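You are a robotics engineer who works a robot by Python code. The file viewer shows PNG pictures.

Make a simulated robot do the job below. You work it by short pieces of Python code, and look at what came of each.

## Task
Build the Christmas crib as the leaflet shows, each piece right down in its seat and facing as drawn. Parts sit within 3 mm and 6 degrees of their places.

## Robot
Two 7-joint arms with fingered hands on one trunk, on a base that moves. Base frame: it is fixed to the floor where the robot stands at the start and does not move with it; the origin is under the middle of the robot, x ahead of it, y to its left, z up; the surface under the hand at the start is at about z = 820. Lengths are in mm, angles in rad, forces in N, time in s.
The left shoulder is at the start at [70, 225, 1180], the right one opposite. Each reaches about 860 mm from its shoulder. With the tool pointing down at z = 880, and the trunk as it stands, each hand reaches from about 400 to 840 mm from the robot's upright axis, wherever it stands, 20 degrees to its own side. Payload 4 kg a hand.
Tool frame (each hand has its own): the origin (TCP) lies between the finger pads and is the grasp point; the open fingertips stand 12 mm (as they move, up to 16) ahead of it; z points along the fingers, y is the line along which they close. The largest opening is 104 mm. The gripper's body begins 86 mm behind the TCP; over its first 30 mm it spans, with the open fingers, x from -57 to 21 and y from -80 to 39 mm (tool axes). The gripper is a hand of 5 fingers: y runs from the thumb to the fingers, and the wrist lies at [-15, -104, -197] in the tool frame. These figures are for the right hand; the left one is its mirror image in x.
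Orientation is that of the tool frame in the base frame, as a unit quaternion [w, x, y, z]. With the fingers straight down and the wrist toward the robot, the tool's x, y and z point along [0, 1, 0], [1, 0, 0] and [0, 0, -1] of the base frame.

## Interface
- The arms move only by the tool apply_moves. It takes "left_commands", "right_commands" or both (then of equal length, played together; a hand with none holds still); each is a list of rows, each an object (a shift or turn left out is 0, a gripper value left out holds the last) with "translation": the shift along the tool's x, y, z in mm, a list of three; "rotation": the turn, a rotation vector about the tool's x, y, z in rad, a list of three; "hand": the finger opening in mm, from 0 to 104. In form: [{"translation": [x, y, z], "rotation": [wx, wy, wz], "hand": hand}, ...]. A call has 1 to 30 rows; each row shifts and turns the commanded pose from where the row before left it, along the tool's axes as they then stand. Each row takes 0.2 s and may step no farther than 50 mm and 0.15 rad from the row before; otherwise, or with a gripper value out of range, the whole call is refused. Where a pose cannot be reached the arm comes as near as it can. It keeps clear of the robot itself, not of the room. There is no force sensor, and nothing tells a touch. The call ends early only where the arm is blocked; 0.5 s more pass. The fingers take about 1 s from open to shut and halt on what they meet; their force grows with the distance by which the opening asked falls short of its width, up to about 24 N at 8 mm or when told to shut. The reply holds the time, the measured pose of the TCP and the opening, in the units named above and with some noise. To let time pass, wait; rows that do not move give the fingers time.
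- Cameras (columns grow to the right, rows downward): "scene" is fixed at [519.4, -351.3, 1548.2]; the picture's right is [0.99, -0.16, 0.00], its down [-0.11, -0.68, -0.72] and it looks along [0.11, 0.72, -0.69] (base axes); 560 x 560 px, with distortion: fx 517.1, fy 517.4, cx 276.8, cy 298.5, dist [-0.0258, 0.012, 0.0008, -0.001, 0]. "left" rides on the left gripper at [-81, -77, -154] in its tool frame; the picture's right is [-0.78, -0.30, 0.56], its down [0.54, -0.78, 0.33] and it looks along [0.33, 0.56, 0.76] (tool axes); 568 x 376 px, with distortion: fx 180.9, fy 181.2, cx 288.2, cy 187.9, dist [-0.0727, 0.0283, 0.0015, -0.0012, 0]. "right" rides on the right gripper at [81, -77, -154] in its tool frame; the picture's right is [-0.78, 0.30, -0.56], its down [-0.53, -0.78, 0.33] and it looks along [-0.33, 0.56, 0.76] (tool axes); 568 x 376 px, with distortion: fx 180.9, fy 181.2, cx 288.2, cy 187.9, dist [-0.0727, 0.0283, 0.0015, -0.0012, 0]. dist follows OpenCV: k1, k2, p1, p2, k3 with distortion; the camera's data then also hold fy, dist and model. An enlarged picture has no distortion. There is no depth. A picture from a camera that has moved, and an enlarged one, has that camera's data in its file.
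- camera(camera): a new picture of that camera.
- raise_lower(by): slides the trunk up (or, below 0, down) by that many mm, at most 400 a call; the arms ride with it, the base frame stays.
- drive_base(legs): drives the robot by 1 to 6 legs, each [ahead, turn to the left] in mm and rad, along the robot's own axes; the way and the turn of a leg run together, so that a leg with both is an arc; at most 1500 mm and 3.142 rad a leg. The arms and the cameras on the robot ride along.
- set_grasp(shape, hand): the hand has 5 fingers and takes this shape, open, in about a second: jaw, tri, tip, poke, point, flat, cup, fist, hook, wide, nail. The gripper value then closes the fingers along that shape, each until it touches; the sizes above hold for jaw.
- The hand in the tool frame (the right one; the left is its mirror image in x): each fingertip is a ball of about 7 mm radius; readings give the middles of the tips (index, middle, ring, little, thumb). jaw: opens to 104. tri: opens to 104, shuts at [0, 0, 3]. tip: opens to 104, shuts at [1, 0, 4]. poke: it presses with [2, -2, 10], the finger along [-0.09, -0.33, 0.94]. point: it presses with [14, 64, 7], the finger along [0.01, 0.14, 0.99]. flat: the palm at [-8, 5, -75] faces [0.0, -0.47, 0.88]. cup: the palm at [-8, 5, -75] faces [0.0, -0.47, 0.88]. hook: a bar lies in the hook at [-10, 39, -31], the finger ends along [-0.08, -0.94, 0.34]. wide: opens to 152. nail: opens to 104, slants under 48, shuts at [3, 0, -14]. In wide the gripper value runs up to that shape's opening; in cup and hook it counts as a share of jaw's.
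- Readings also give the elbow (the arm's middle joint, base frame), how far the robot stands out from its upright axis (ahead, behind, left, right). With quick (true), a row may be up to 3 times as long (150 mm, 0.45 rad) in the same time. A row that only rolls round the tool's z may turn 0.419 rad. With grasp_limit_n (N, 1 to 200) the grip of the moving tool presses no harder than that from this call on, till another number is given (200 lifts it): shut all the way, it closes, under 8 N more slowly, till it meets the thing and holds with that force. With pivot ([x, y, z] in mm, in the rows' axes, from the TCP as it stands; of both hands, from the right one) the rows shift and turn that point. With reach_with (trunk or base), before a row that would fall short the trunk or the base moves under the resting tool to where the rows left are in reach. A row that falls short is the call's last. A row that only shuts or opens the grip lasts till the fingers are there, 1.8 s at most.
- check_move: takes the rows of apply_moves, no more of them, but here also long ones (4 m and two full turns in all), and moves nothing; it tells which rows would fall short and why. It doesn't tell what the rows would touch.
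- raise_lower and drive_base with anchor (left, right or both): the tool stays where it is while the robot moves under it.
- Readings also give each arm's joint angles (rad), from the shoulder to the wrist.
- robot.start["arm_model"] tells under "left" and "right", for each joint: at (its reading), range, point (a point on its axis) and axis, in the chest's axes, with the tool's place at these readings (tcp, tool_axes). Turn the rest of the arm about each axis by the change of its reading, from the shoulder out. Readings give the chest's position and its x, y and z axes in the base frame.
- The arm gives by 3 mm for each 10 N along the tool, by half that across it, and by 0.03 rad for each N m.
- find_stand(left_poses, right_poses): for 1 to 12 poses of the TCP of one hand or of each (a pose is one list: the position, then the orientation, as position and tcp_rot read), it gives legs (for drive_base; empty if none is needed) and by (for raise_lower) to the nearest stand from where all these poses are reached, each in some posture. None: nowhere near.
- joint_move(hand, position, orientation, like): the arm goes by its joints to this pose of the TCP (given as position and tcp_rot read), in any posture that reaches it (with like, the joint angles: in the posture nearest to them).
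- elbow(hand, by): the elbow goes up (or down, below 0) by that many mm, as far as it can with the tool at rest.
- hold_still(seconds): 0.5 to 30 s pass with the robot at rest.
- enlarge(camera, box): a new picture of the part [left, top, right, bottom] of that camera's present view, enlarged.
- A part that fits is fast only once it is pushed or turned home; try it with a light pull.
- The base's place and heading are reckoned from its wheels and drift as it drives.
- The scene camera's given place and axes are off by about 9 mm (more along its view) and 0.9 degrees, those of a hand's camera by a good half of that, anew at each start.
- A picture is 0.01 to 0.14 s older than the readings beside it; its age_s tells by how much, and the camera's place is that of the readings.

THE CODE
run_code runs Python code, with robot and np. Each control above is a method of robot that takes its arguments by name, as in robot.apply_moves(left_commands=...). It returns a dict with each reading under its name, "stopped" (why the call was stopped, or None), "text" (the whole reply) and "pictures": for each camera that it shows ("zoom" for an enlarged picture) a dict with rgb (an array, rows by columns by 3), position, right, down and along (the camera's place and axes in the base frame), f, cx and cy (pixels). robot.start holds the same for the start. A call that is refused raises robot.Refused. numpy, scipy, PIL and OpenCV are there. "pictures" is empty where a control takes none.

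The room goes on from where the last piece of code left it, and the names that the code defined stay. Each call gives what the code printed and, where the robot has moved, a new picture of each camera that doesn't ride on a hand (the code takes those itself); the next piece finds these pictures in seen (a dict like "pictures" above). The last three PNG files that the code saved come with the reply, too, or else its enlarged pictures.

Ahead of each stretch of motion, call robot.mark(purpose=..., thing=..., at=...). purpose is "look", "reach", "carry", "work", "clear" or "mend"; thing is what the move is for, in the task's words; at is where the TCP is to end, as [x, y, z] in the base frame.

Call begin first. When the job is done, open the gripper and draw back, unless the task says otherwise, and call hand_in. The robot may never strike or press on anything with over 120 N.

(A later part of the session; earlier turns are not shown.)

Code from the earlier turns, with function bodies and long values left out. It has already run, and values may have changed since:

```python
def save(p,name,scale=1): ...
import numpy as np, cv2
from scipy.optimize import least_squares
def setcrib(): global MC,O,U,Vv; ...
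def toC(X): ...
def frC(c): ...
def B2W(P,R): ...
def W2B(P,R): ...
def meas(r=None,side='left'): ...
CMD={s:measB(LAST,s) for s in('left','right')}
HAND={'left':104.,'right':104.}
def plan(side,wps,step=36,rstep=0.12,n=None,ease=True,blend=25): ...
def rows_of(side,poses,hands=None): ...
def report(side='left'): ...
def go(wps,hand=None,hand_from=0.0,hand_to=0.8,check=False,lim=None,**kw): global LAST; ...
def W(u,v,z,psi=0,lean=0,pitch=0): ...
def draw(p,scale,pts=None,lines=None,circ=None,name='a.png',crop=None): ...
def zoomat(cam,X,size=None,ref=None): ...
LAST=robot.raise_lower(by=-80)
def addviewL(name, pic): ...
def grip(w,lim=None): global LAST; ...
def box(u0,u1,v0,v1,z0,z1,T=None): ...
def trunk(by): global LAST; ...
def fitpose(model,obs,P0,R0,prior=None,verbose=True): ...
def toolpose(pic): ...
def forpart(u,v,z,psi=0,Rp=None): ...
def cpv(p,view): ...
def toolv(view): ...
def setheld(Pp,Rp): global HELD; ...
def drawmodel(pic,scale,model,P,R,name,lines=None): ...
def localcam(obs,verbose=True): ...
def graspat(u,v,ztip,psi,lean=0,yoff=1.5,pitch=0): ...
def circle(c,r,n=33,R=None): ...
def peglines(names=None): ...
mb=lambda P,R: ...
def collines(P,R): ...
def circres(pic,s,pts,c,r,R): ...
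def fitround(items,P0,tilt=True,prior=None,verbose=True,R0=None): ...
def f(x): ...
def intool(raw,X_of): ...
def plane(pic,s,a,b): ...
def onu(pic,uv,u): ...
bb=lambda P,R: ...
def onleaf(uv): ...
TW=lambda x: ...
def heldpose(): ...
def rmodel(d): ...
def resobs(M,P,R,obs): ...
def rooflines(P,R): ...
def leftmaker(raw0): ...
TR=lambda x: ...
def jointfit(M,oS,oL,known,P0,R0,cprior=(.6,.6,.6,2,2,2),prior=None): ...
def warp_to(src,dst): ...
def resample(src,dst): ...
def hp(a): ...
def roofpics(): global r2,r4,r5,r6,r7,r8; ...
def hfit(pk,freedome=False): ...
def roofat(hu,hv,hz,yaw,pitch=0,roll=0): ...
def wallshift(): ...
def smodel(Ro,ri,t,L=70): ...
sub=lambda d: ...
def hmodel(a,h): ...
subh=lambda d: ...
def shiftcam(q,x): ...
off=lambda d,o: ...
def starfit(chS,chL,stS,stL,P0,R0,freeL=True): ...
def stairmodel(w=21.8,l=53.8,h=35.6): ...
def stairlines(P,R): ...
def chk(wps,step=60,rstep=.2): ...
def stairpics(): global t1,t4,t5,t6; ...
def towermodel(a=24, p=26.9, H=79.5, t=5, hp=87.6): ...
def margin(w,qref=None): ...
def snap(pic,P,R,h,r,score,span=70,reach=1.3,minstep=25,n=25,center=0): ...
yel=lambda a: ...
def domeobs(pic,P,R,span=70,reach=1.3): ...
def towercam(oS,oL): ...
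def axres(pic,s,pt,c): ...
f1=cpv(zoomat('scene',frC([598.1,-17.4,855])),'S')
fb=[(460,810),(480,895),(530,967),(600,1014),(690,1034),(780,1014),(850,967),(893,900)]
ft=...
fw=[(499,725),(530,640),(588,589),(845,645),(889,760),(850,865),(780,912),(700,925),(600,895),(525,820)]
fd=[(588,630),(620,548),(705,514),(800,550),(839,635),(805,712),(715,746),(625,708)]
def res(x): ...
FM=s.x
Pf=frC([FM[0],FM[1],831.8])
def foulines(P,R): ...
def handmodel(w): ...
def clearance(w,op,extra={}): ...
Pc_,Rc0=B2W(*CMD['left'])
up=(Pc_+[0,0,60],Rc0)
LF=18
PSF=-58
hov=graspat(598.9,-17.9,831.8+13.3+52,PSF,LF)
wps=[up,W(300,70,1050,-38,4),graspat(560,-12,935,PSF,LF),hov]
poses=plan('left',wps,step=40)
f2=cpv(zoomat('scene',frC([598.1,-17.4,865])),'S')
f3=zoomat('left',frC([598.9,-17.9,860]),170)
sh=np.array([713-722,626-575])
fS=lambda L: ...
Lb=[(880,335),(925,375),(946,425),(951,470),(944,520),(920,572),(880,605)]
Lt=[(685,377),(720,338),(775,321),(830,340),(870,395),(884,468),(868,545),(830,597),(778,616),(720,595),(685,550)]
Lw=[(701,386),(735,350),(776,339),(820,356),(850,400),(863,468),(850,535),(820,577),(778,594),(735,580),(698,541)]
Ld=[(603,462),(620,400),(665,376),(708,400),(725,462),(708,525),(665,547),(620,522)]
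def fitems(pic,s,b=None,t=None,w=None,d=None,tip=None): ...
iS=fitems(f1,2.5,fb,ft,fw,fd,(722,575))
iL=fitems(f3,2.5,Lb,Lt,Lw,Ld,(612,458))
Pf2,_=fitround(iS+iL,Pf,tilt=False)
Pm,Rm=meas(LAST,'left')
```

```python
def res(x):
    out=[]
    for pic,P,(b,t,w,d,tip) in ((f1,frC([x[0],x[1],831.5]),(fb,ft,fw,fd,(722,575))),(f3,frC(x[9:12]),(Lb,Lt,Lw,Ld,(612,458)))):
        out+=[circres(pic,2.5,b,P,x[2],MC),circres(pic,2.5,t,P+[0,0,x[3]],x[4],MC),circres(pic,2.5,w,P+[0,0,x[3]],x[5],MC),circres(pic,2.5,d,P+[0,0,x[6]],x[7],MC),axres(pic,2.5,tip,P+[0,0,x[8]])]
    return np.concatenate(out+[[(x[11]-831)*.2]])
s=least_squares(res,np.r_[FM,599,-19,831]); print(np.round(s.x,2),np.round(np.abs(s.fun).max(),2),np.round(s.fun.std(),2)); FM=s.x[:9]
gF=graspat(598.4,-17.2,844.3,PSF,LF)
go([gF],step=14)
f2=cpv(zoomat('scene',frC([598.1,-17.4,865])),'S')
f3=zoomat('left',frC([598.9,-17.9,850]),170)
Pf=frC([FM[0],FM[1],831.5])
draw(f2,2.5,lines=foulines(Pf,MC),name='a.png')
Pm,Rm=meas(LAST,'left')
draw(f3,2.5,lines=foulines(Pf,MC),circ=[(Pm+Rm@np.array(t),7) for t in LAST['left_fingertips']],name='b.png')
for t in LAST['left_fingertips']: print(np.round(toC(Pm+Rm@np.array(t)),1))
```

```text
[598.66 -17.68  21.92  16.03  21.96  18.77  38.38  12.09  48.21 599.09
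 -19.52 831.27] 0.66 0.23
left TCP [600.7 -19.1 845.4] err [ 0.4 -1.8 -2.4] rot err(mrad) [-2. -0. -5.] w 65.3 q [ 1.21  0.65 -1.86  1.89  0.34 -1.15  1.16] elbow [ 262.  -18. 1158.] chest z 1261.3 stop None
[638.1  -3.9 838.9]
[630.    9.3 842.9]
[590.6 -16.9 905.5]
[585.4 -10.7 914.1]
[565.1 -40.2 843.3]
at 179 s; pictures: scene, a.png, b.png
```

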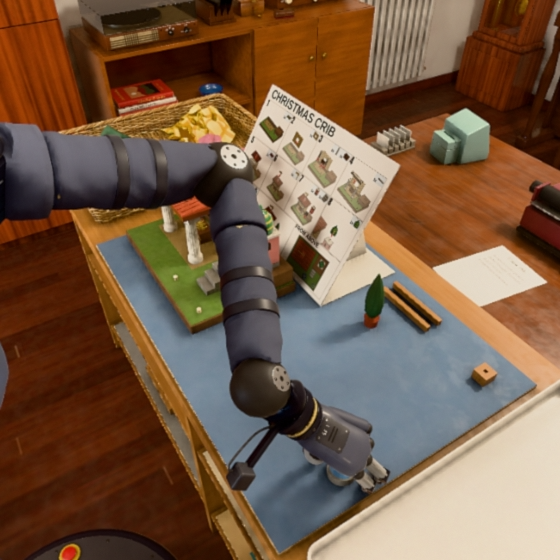

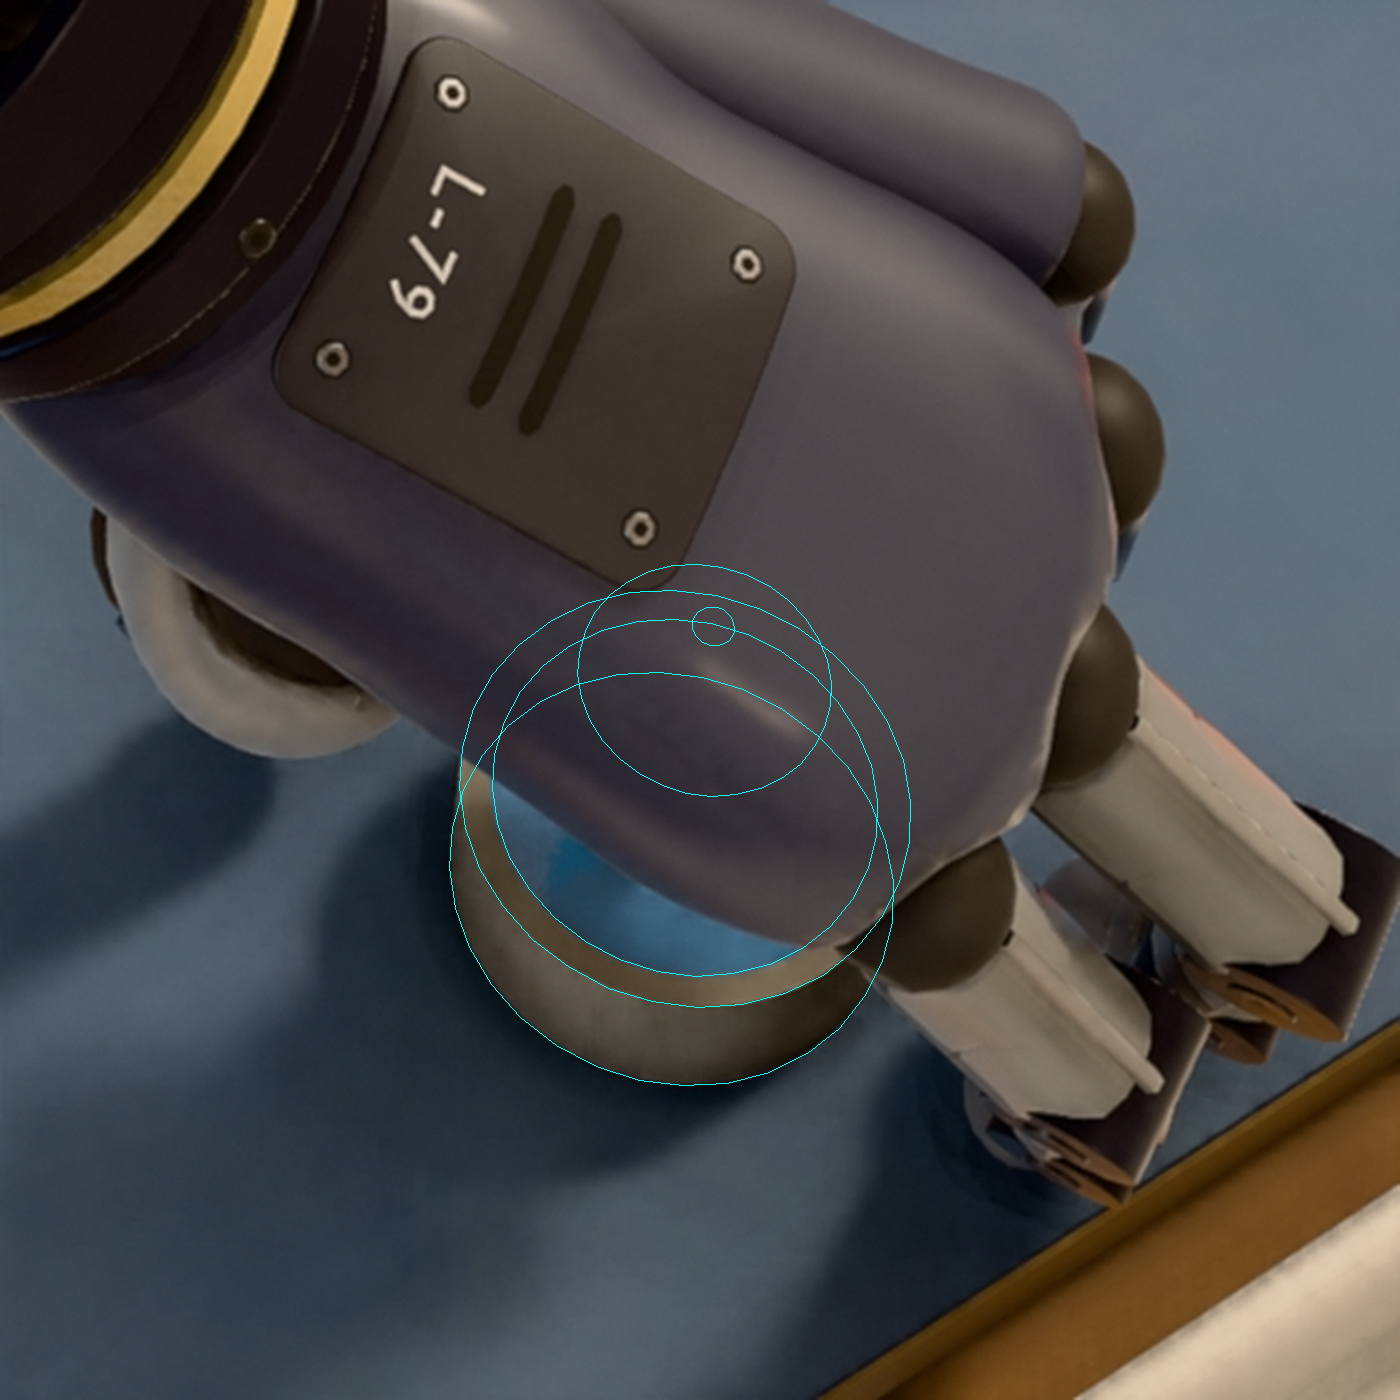

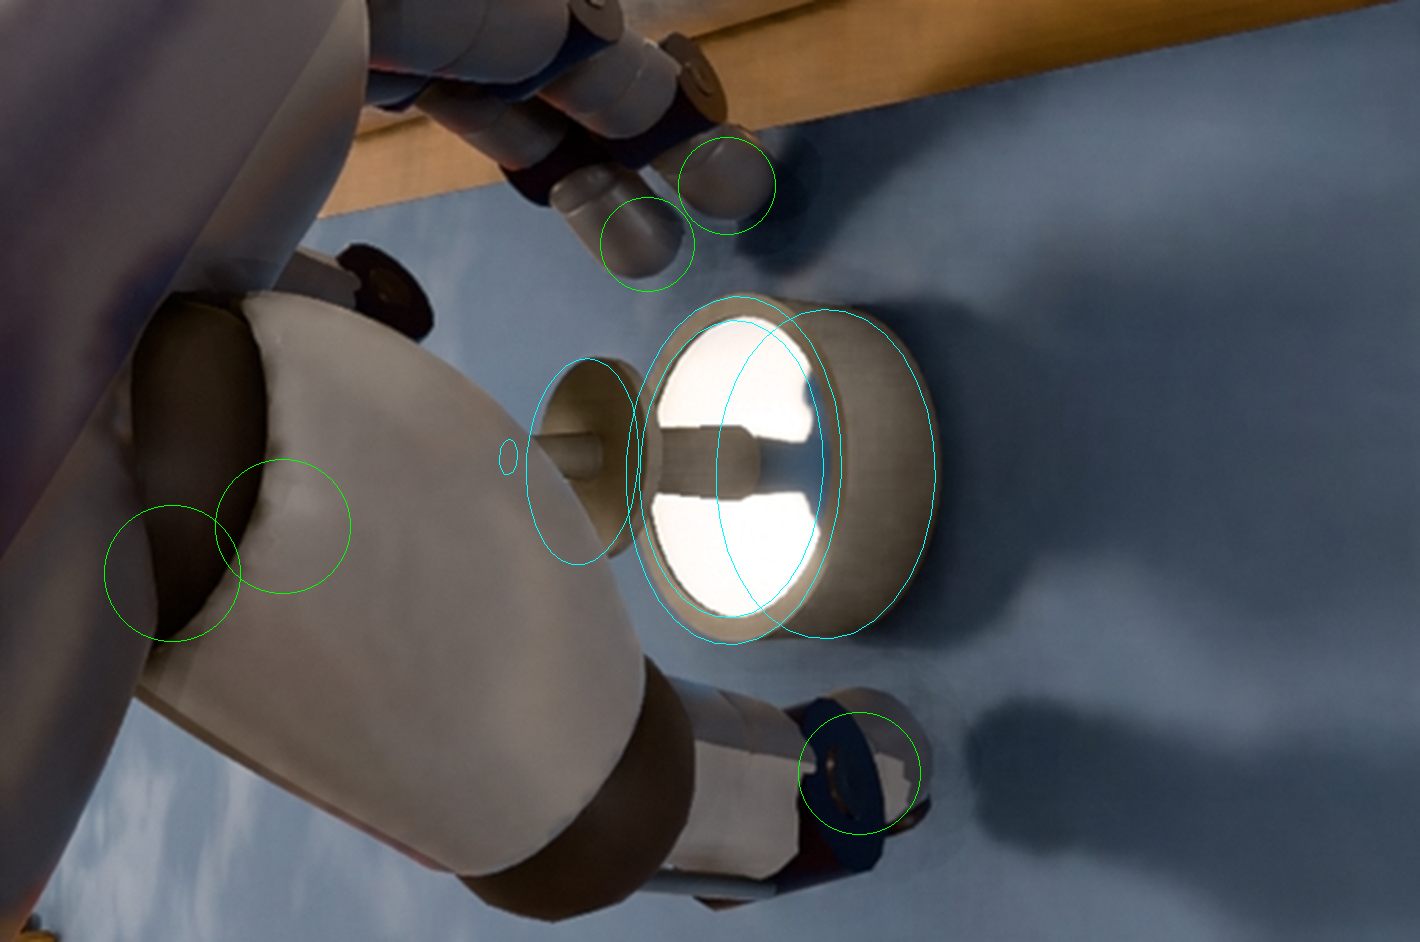

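```python
w=(gF[0]+[0,0,1.8],gF[1]); p=W2B(*w)
rows=rows_of('left',[p],[56])+[dict(hand=0)]
LAST=robot.apply_moves(left_commands=rows,grasp_limit_n=14); CMD['left']=p; HAND['left']=0; report(); print(LAST['left_fingertips'])
f2=cpv(zoomat('scene',frC([598.1,-17.4,865])),'S')
f3=zoomat('left',frC([598.9,-17.9,850]),170)
draw(f2,2.5,lines=foulines(Pf,MC),name='a.png')
Pm,Rm=meas(LAST,'left')
draw(f3,2.5,lines=foulines(Pf,MC),name='b.png')
for t in LAST['left_fingertips']: print(np.round(toC(Pm+Rm@np.array(t)),1))
```

```text
left TCP [600.3 -20.  848.6] err [ 0.  -2.6 -1. ] rot err(mrad) [-2. -2. -6.] w 37.5 q [ 1.21  0.65 -1.86  1.9   0.34 -1.15  1.16] elbow [ 263.  -20. 1161.] chest z 1261.3 stop None
[[-8.8, 24.4, 3.8], [8.9, 26.5, 4.2], [25.1, -6.8, -60.0], [36.6, -6.7, -66.2], [0.0, -26.9, 3.0]]
[624.9 -13.3 842.3]
[617.7   2.2 847.4]
[591.6 -18.9 913.4]
[586.9 -11.2 922.8]
[576.9 -33.3 845.7]
at 181 s; pictures: scene, a.png, b.png
```

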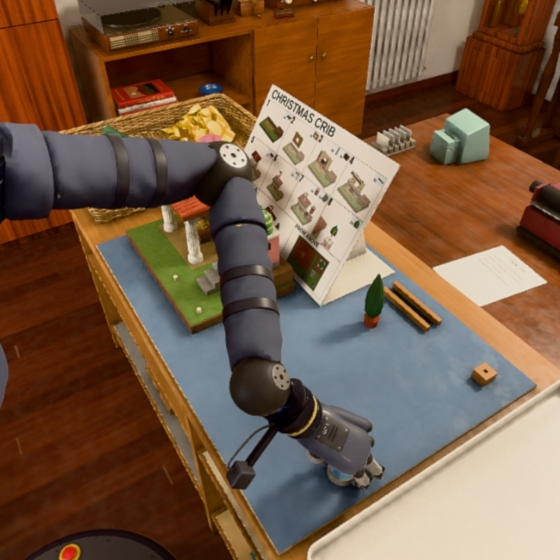

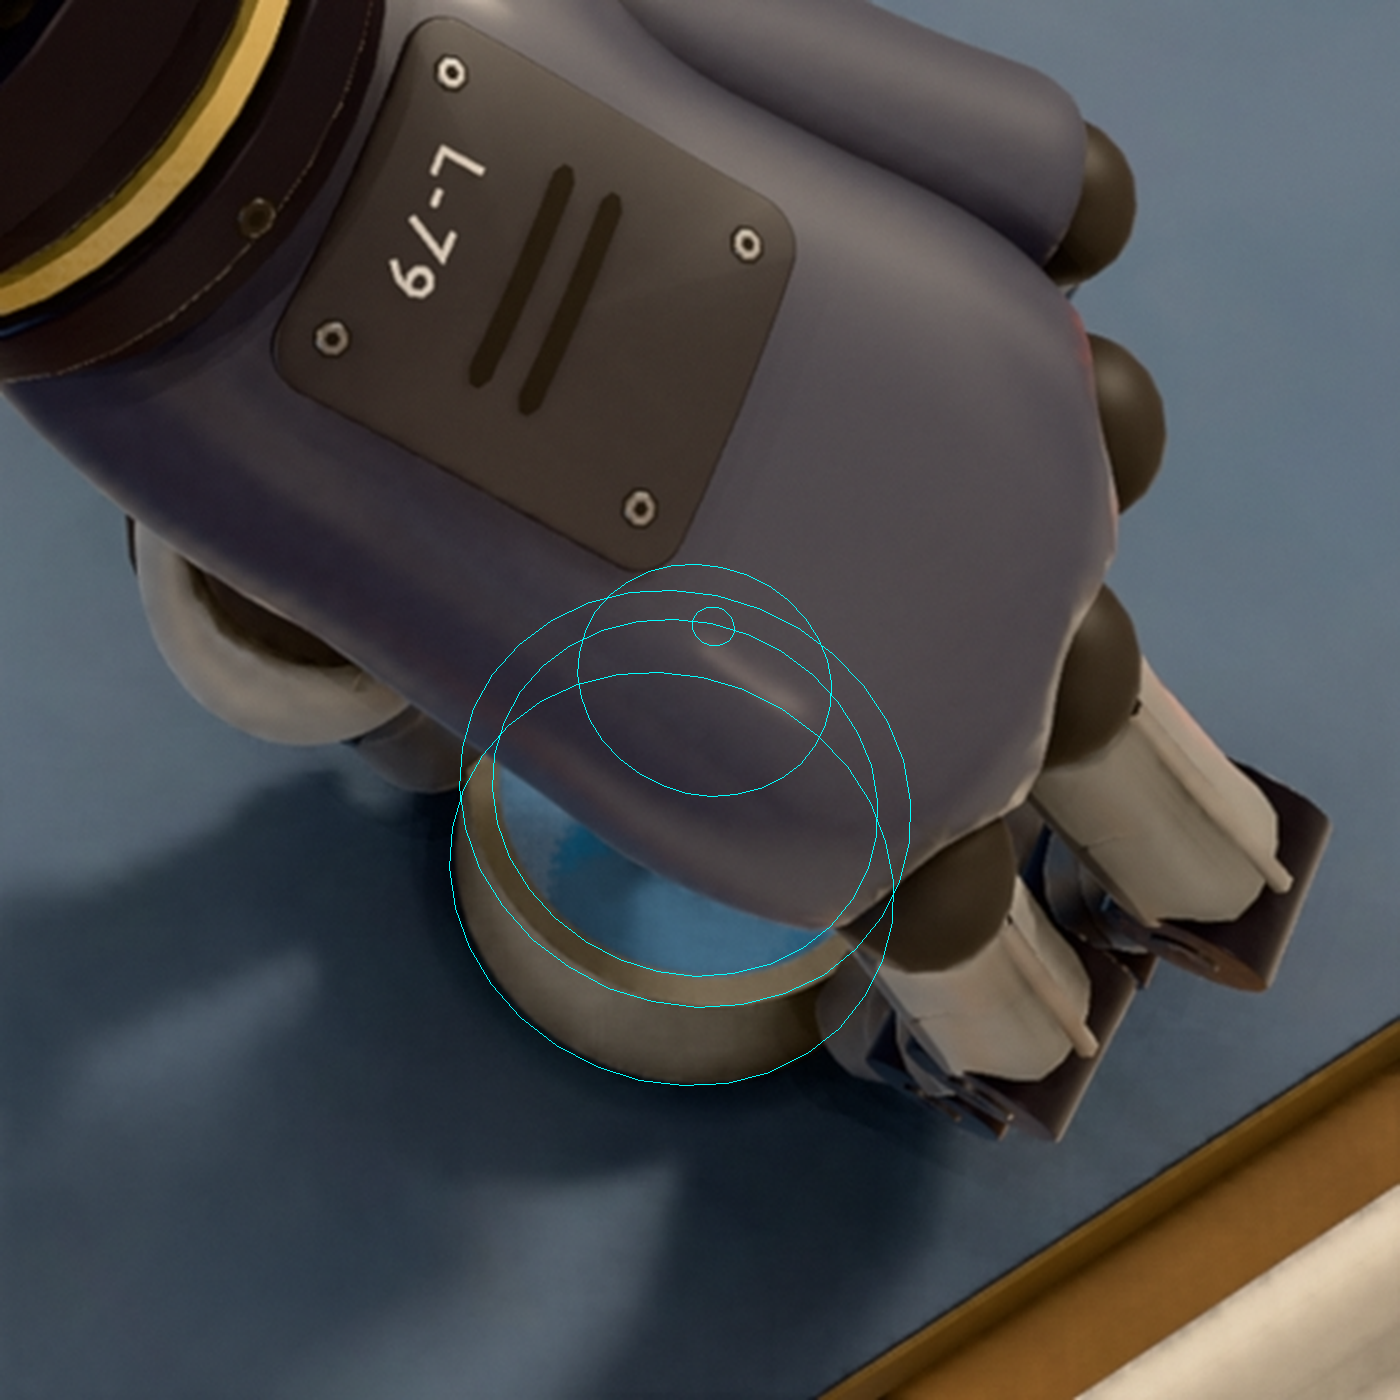

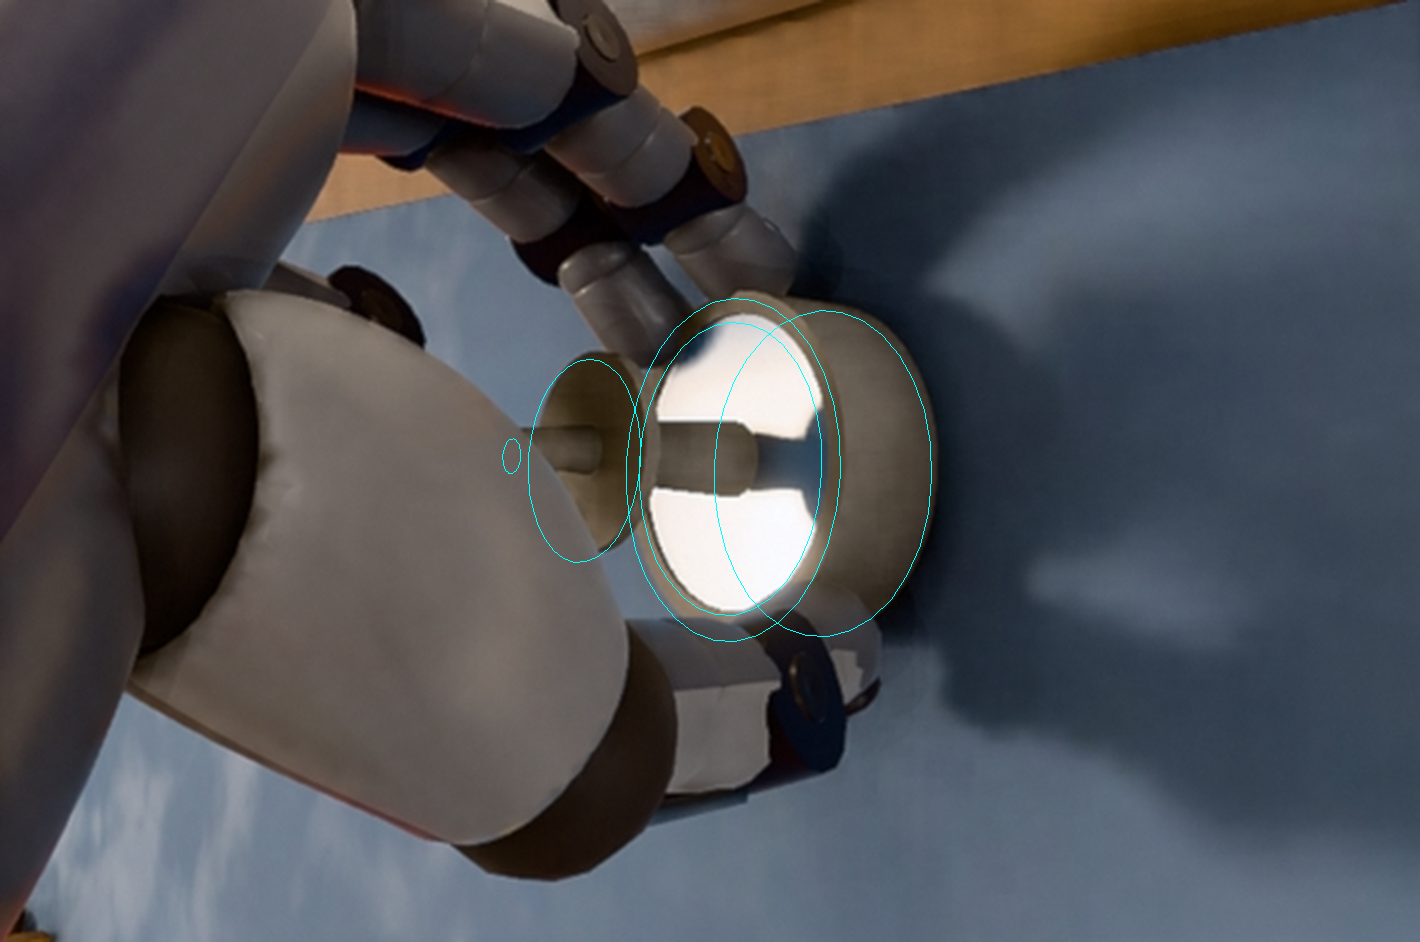

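```python
Pf1=frC([599.4,-17.6,831.5])
setheld(Pf1,MC)
YF=-32
Pc_,Rc0=B2W(*CMD['left'])
robot.mark(purpose='carry',thing='fountain',at=[float(x) for x in np.round(forpart(100,-59.9,856.5,YF)[0])])
go([forpart(598,-17.6,845,0),forpart(575,-17.5,862,-2)],step=14)
P,R=heldpose()
f2=cpv(zoomat('scene',P+[0,0,20]),'S')
f3=zoomat('left',P+[0,0,18],170)
draw(f2,2.5,lines=foulines(P,R),name='a.png')
draw(f3,2.5,lines=foulines(P,R),name='b.png'); print(LAST['left_fingertips'])
```

```text
left TCP [576.3 -20.4 878.4] err [ 0.4 -3.1 -1.7] rot err(mrad) [-8. -0. -2.] w 34.9 q [ 1.27  0.76 -1.87  2.02  0.38 -1.14  1.12] elbow [ 232.  -14. 1185.] chest z 1263.1 stop None
[[-8.8, 24.4, 3.8], [9.0, 23.2, 3.4], [25.1, -4.6, -64.7], [37.3, -4.9, -70.5], [0.4, -26.0, 3.2]]
at 182 s; pictures: scene, a.png, b.png
```

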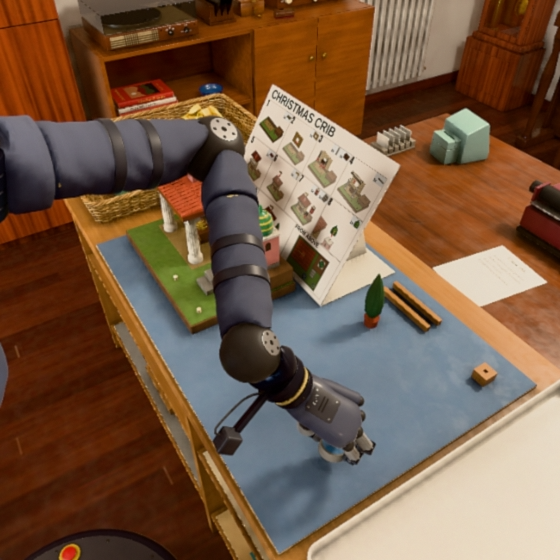

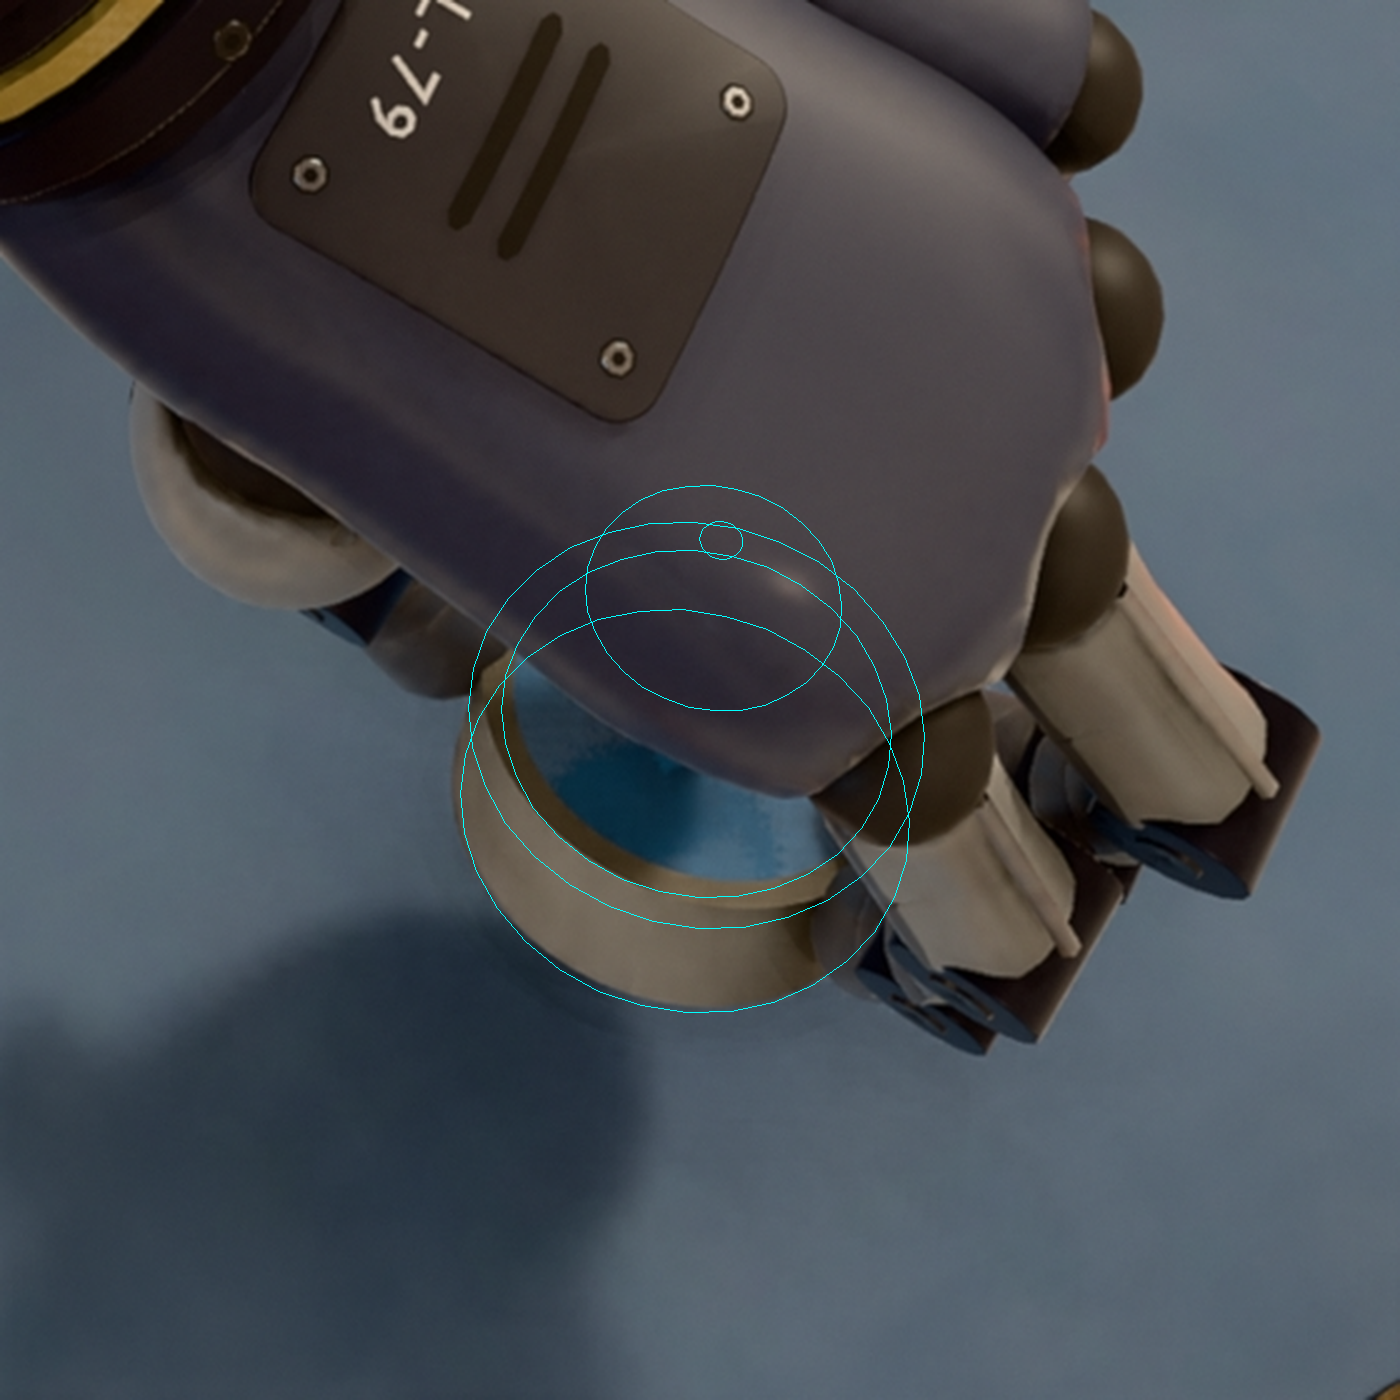

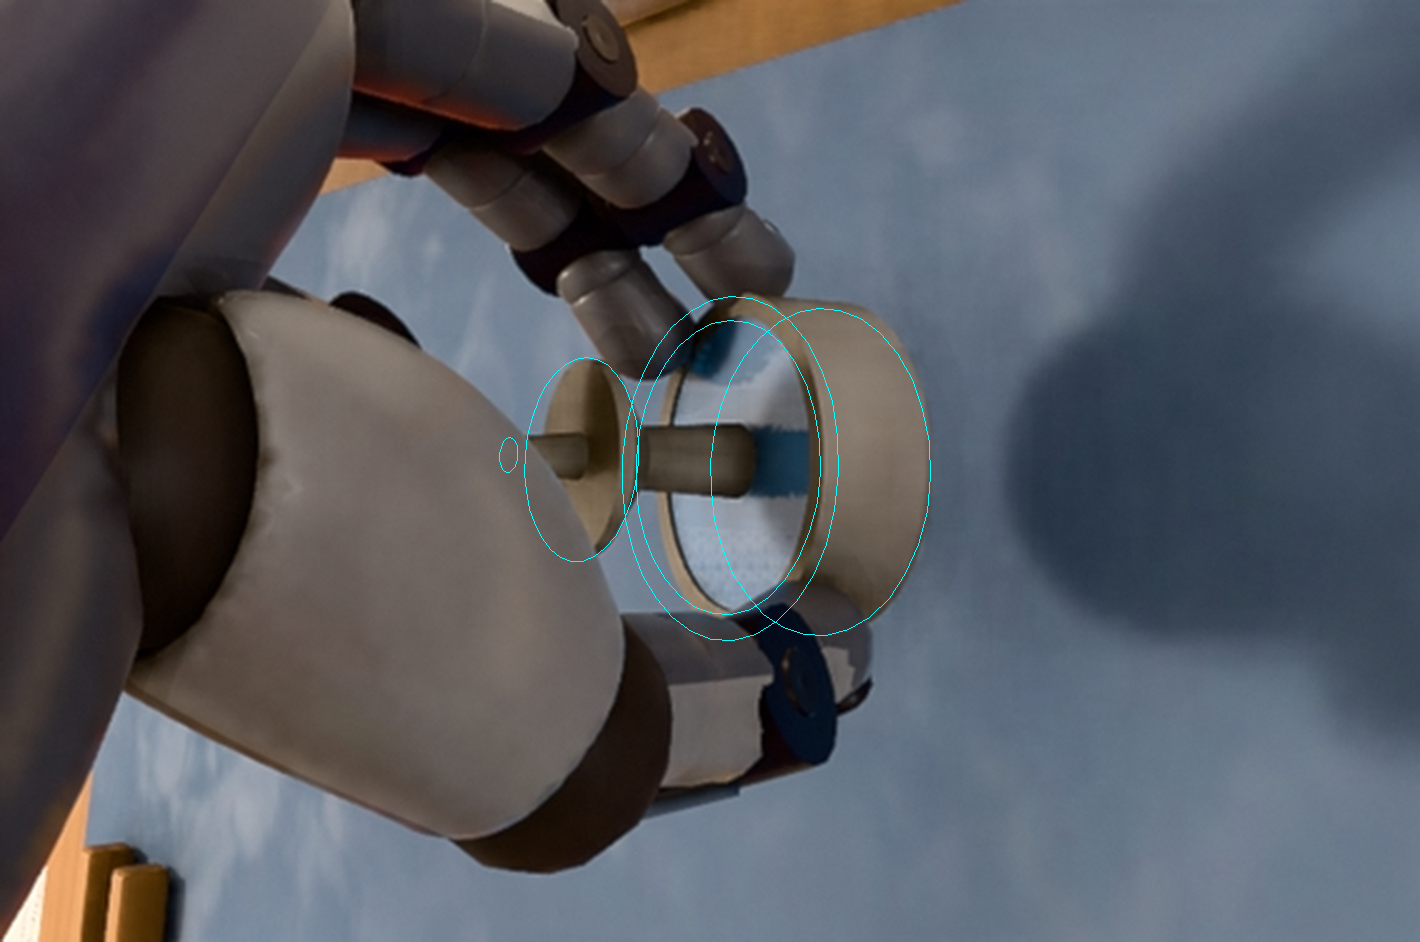

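```python
f2=cpv(zoomat('scene',P+[0,0,20]),'S')
f3b=zoomat('left',P+[0,0,18],170)
Sb=[(452,770),(470,865),(530,945),(610,990),(700,1008),(770,996)]
Sw=[(515,690),(535,770),(590,835),(660,870),(740,882),(800,876)]
Lb=[(850,303),(895,335),(920,400),(927,460),(918,540),(890,605)]
Lw=[(672,440),(674,520),(695,585),(727,610),(790,560),(806,490),(806,420),(785,345),(745,316)]
Lt=[(658,450),(662,540),(690,605),(750,293),(800,335),(820,410),(821,490)]
Ld=[(548,420),(560,375),(583,360),(608,385),(621,445),(612,515),(595,548)]
iS=fitems(f2,2.5,Sb,None,Sw); iL=fitems(f3,2.5,Lb,Lt,Lw,Ld)
Pq,Rq=fitround(iS+iL,P,R0=R,prior=[30,30,30,600,600])
draw(f2,2.5,lines=foulines(Pq,Rq),name='a.png')
draw(f3b,2.5,lines=foulines(Pq,Rq),name='b.png')
print(np.round(toC(P),1),np.round(MC.T@Rq[:,2],3), np.round(B2W(*CMD['left'])[1].T@Rq[:,2],3))
```

```text
fit [575.1 -18.7 859.3] tilt deg [-10.21  -0.89  -1.99] res [ 0.4 -0.2 -0.4 -1.  -1.4 -1.9  0.3 -0.  -0.2 -0.8 -1.2 -1.   0.9  0.6
 -0.1 -0.3 -0.4 -0.1 -0.2  0.  -0.4  1.   0.9  0.3  0.  -0.5 -0.6 -0.3
 -0.4  0.  -0.   0.2  1.   1.  -0.5  0.3  0.5  0.3  0.5  0.4  0.1]
[575.  -17.5 862. ] [-0.012  0.177  0.984] [ 0.456  0.078 -0.886]
at 182 s; pictures: a.png, b.png
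```

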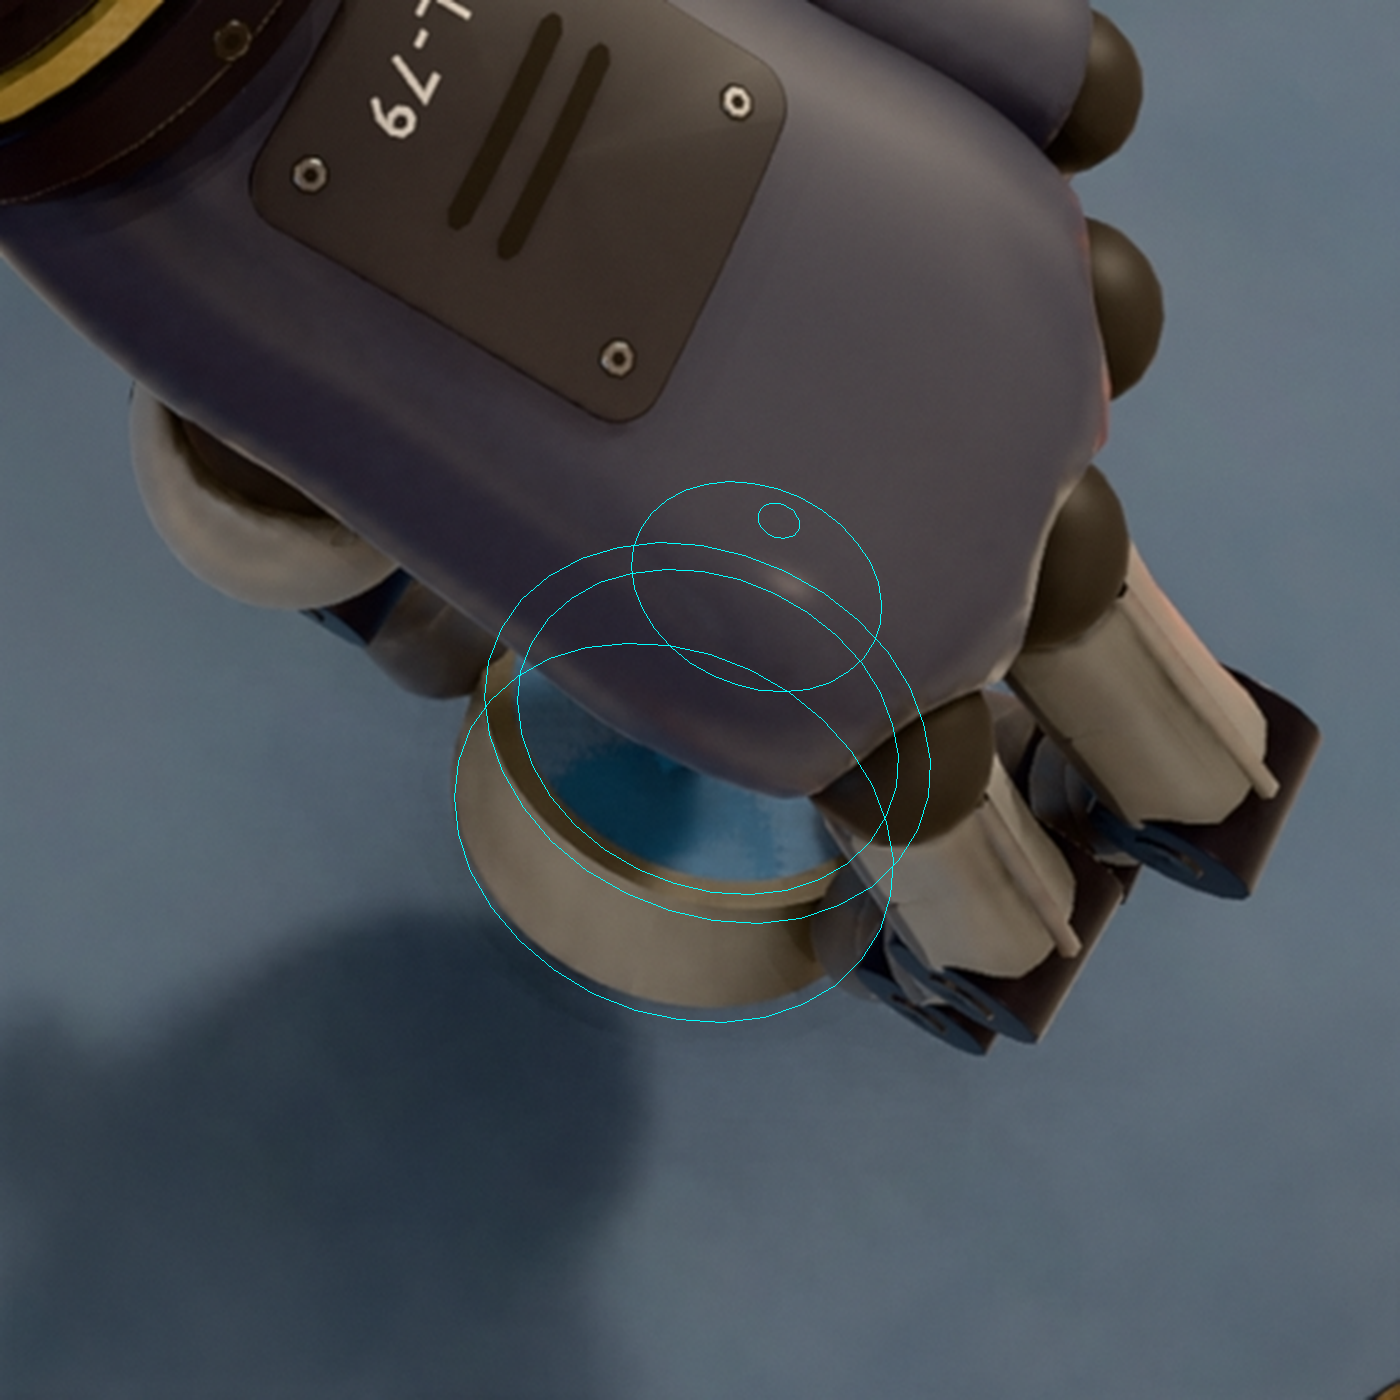

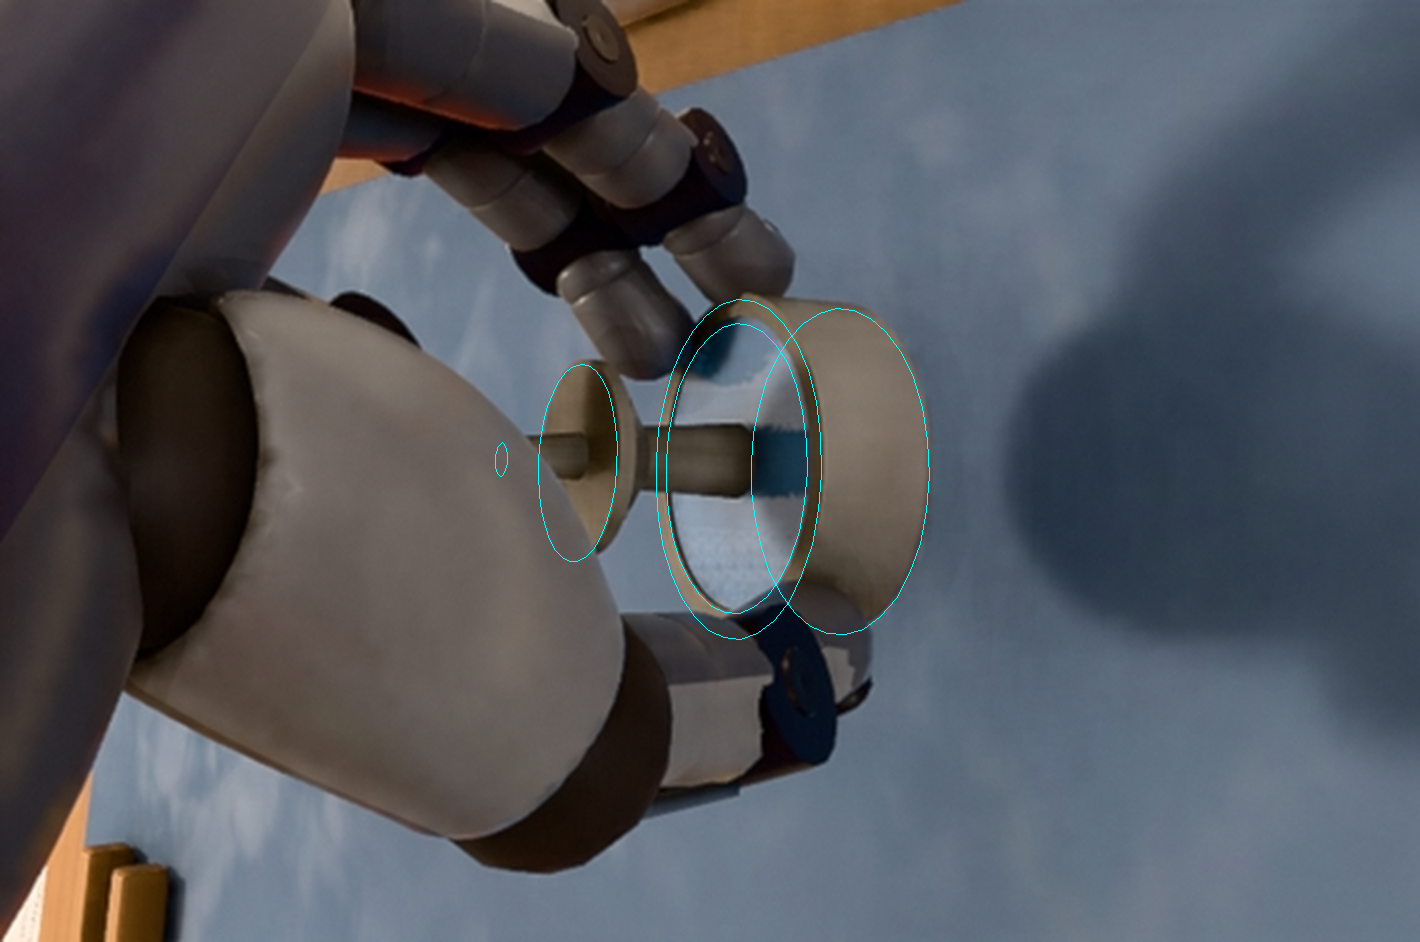

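```python
Pc_,Rc0=B2W(*CMD['left'])
robot.mark(purpose='mend',thing='fountain',at=[float(x) for x in np.round(Pc_-[0,0,33])])
go([(Pc_-[0,0,25.5],Rc0)],step=12)
grip(56)
PSF=-60; LF=17
gF=graspat(574.4,-17.6,843.8,PSF,LF)
go([gF],n=3,ease=False)
Pf1=frC([575.1,-18.7,831.5])
f2=cpv(zoomat('scene',Pf1+[0,0,20]),'S')
f3=zoomat('left',Pf1+[0,0,18],170)
draw(f2,2.5,lines=foulines(Pf1,MC),name='a.png')
Pm,Rm=meas(LAST,'left')
draw(f3,2.5,lines=foulines(Pf1,MC),name='b.png')
for t in LAST['left_fingertips']: print(np.round(toC(Pm+Rm@np.array(t)),1))
```

```text
left TCP [576.9 -20.8 852.6] err [ 1.  -3.5 -2. ] rot err(mrad) [-8. -0. -2.] w 34.9 q [ 1.22  0.74 -1.88  1.97  0.32 -1.12  1.14] elbow [ 238.  -20. 1170.] chest z 1263.1 stop None
left TCP [576.8 -20.7 852.8] err [ 0.9 -3.4 -1.8] rot err(mrad) [-8. -0. -2.] w 55.4 q [ 1.22  0.74 -1.88  1.97  0.32 -1.12  1.14] elbow [ 238.  -20. 1170.] chest z 1263.1 stop None
[[-8.1, 34.8, 3.8], [9.1, 35.4, 4.2], [25.1, -7.5, -57.1], [36.4, -8.0, -62.5], [-0.4, -36.7, 3.1]]
left TCP [576.7 -20.3 845.6] err [ 0.4 -2.5 -1.7] rot err(mrad) [ 3.  2. -1.] w 55.4 q [ 1.2   0.73 -1.88  1.95  0.3  -1.1   1.15] elbow [ 237.  -22. 1164.] chest z 1263.1 stop None
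[610.1  -8.7 839.6]
[602.4   6.  844.3]
[567.7 -17.4 906.4]
[561.6 -10.2 916.1]
[544.6 -38.2 842.5]
at 186 s; pictures: scene, a.png, b.png
```

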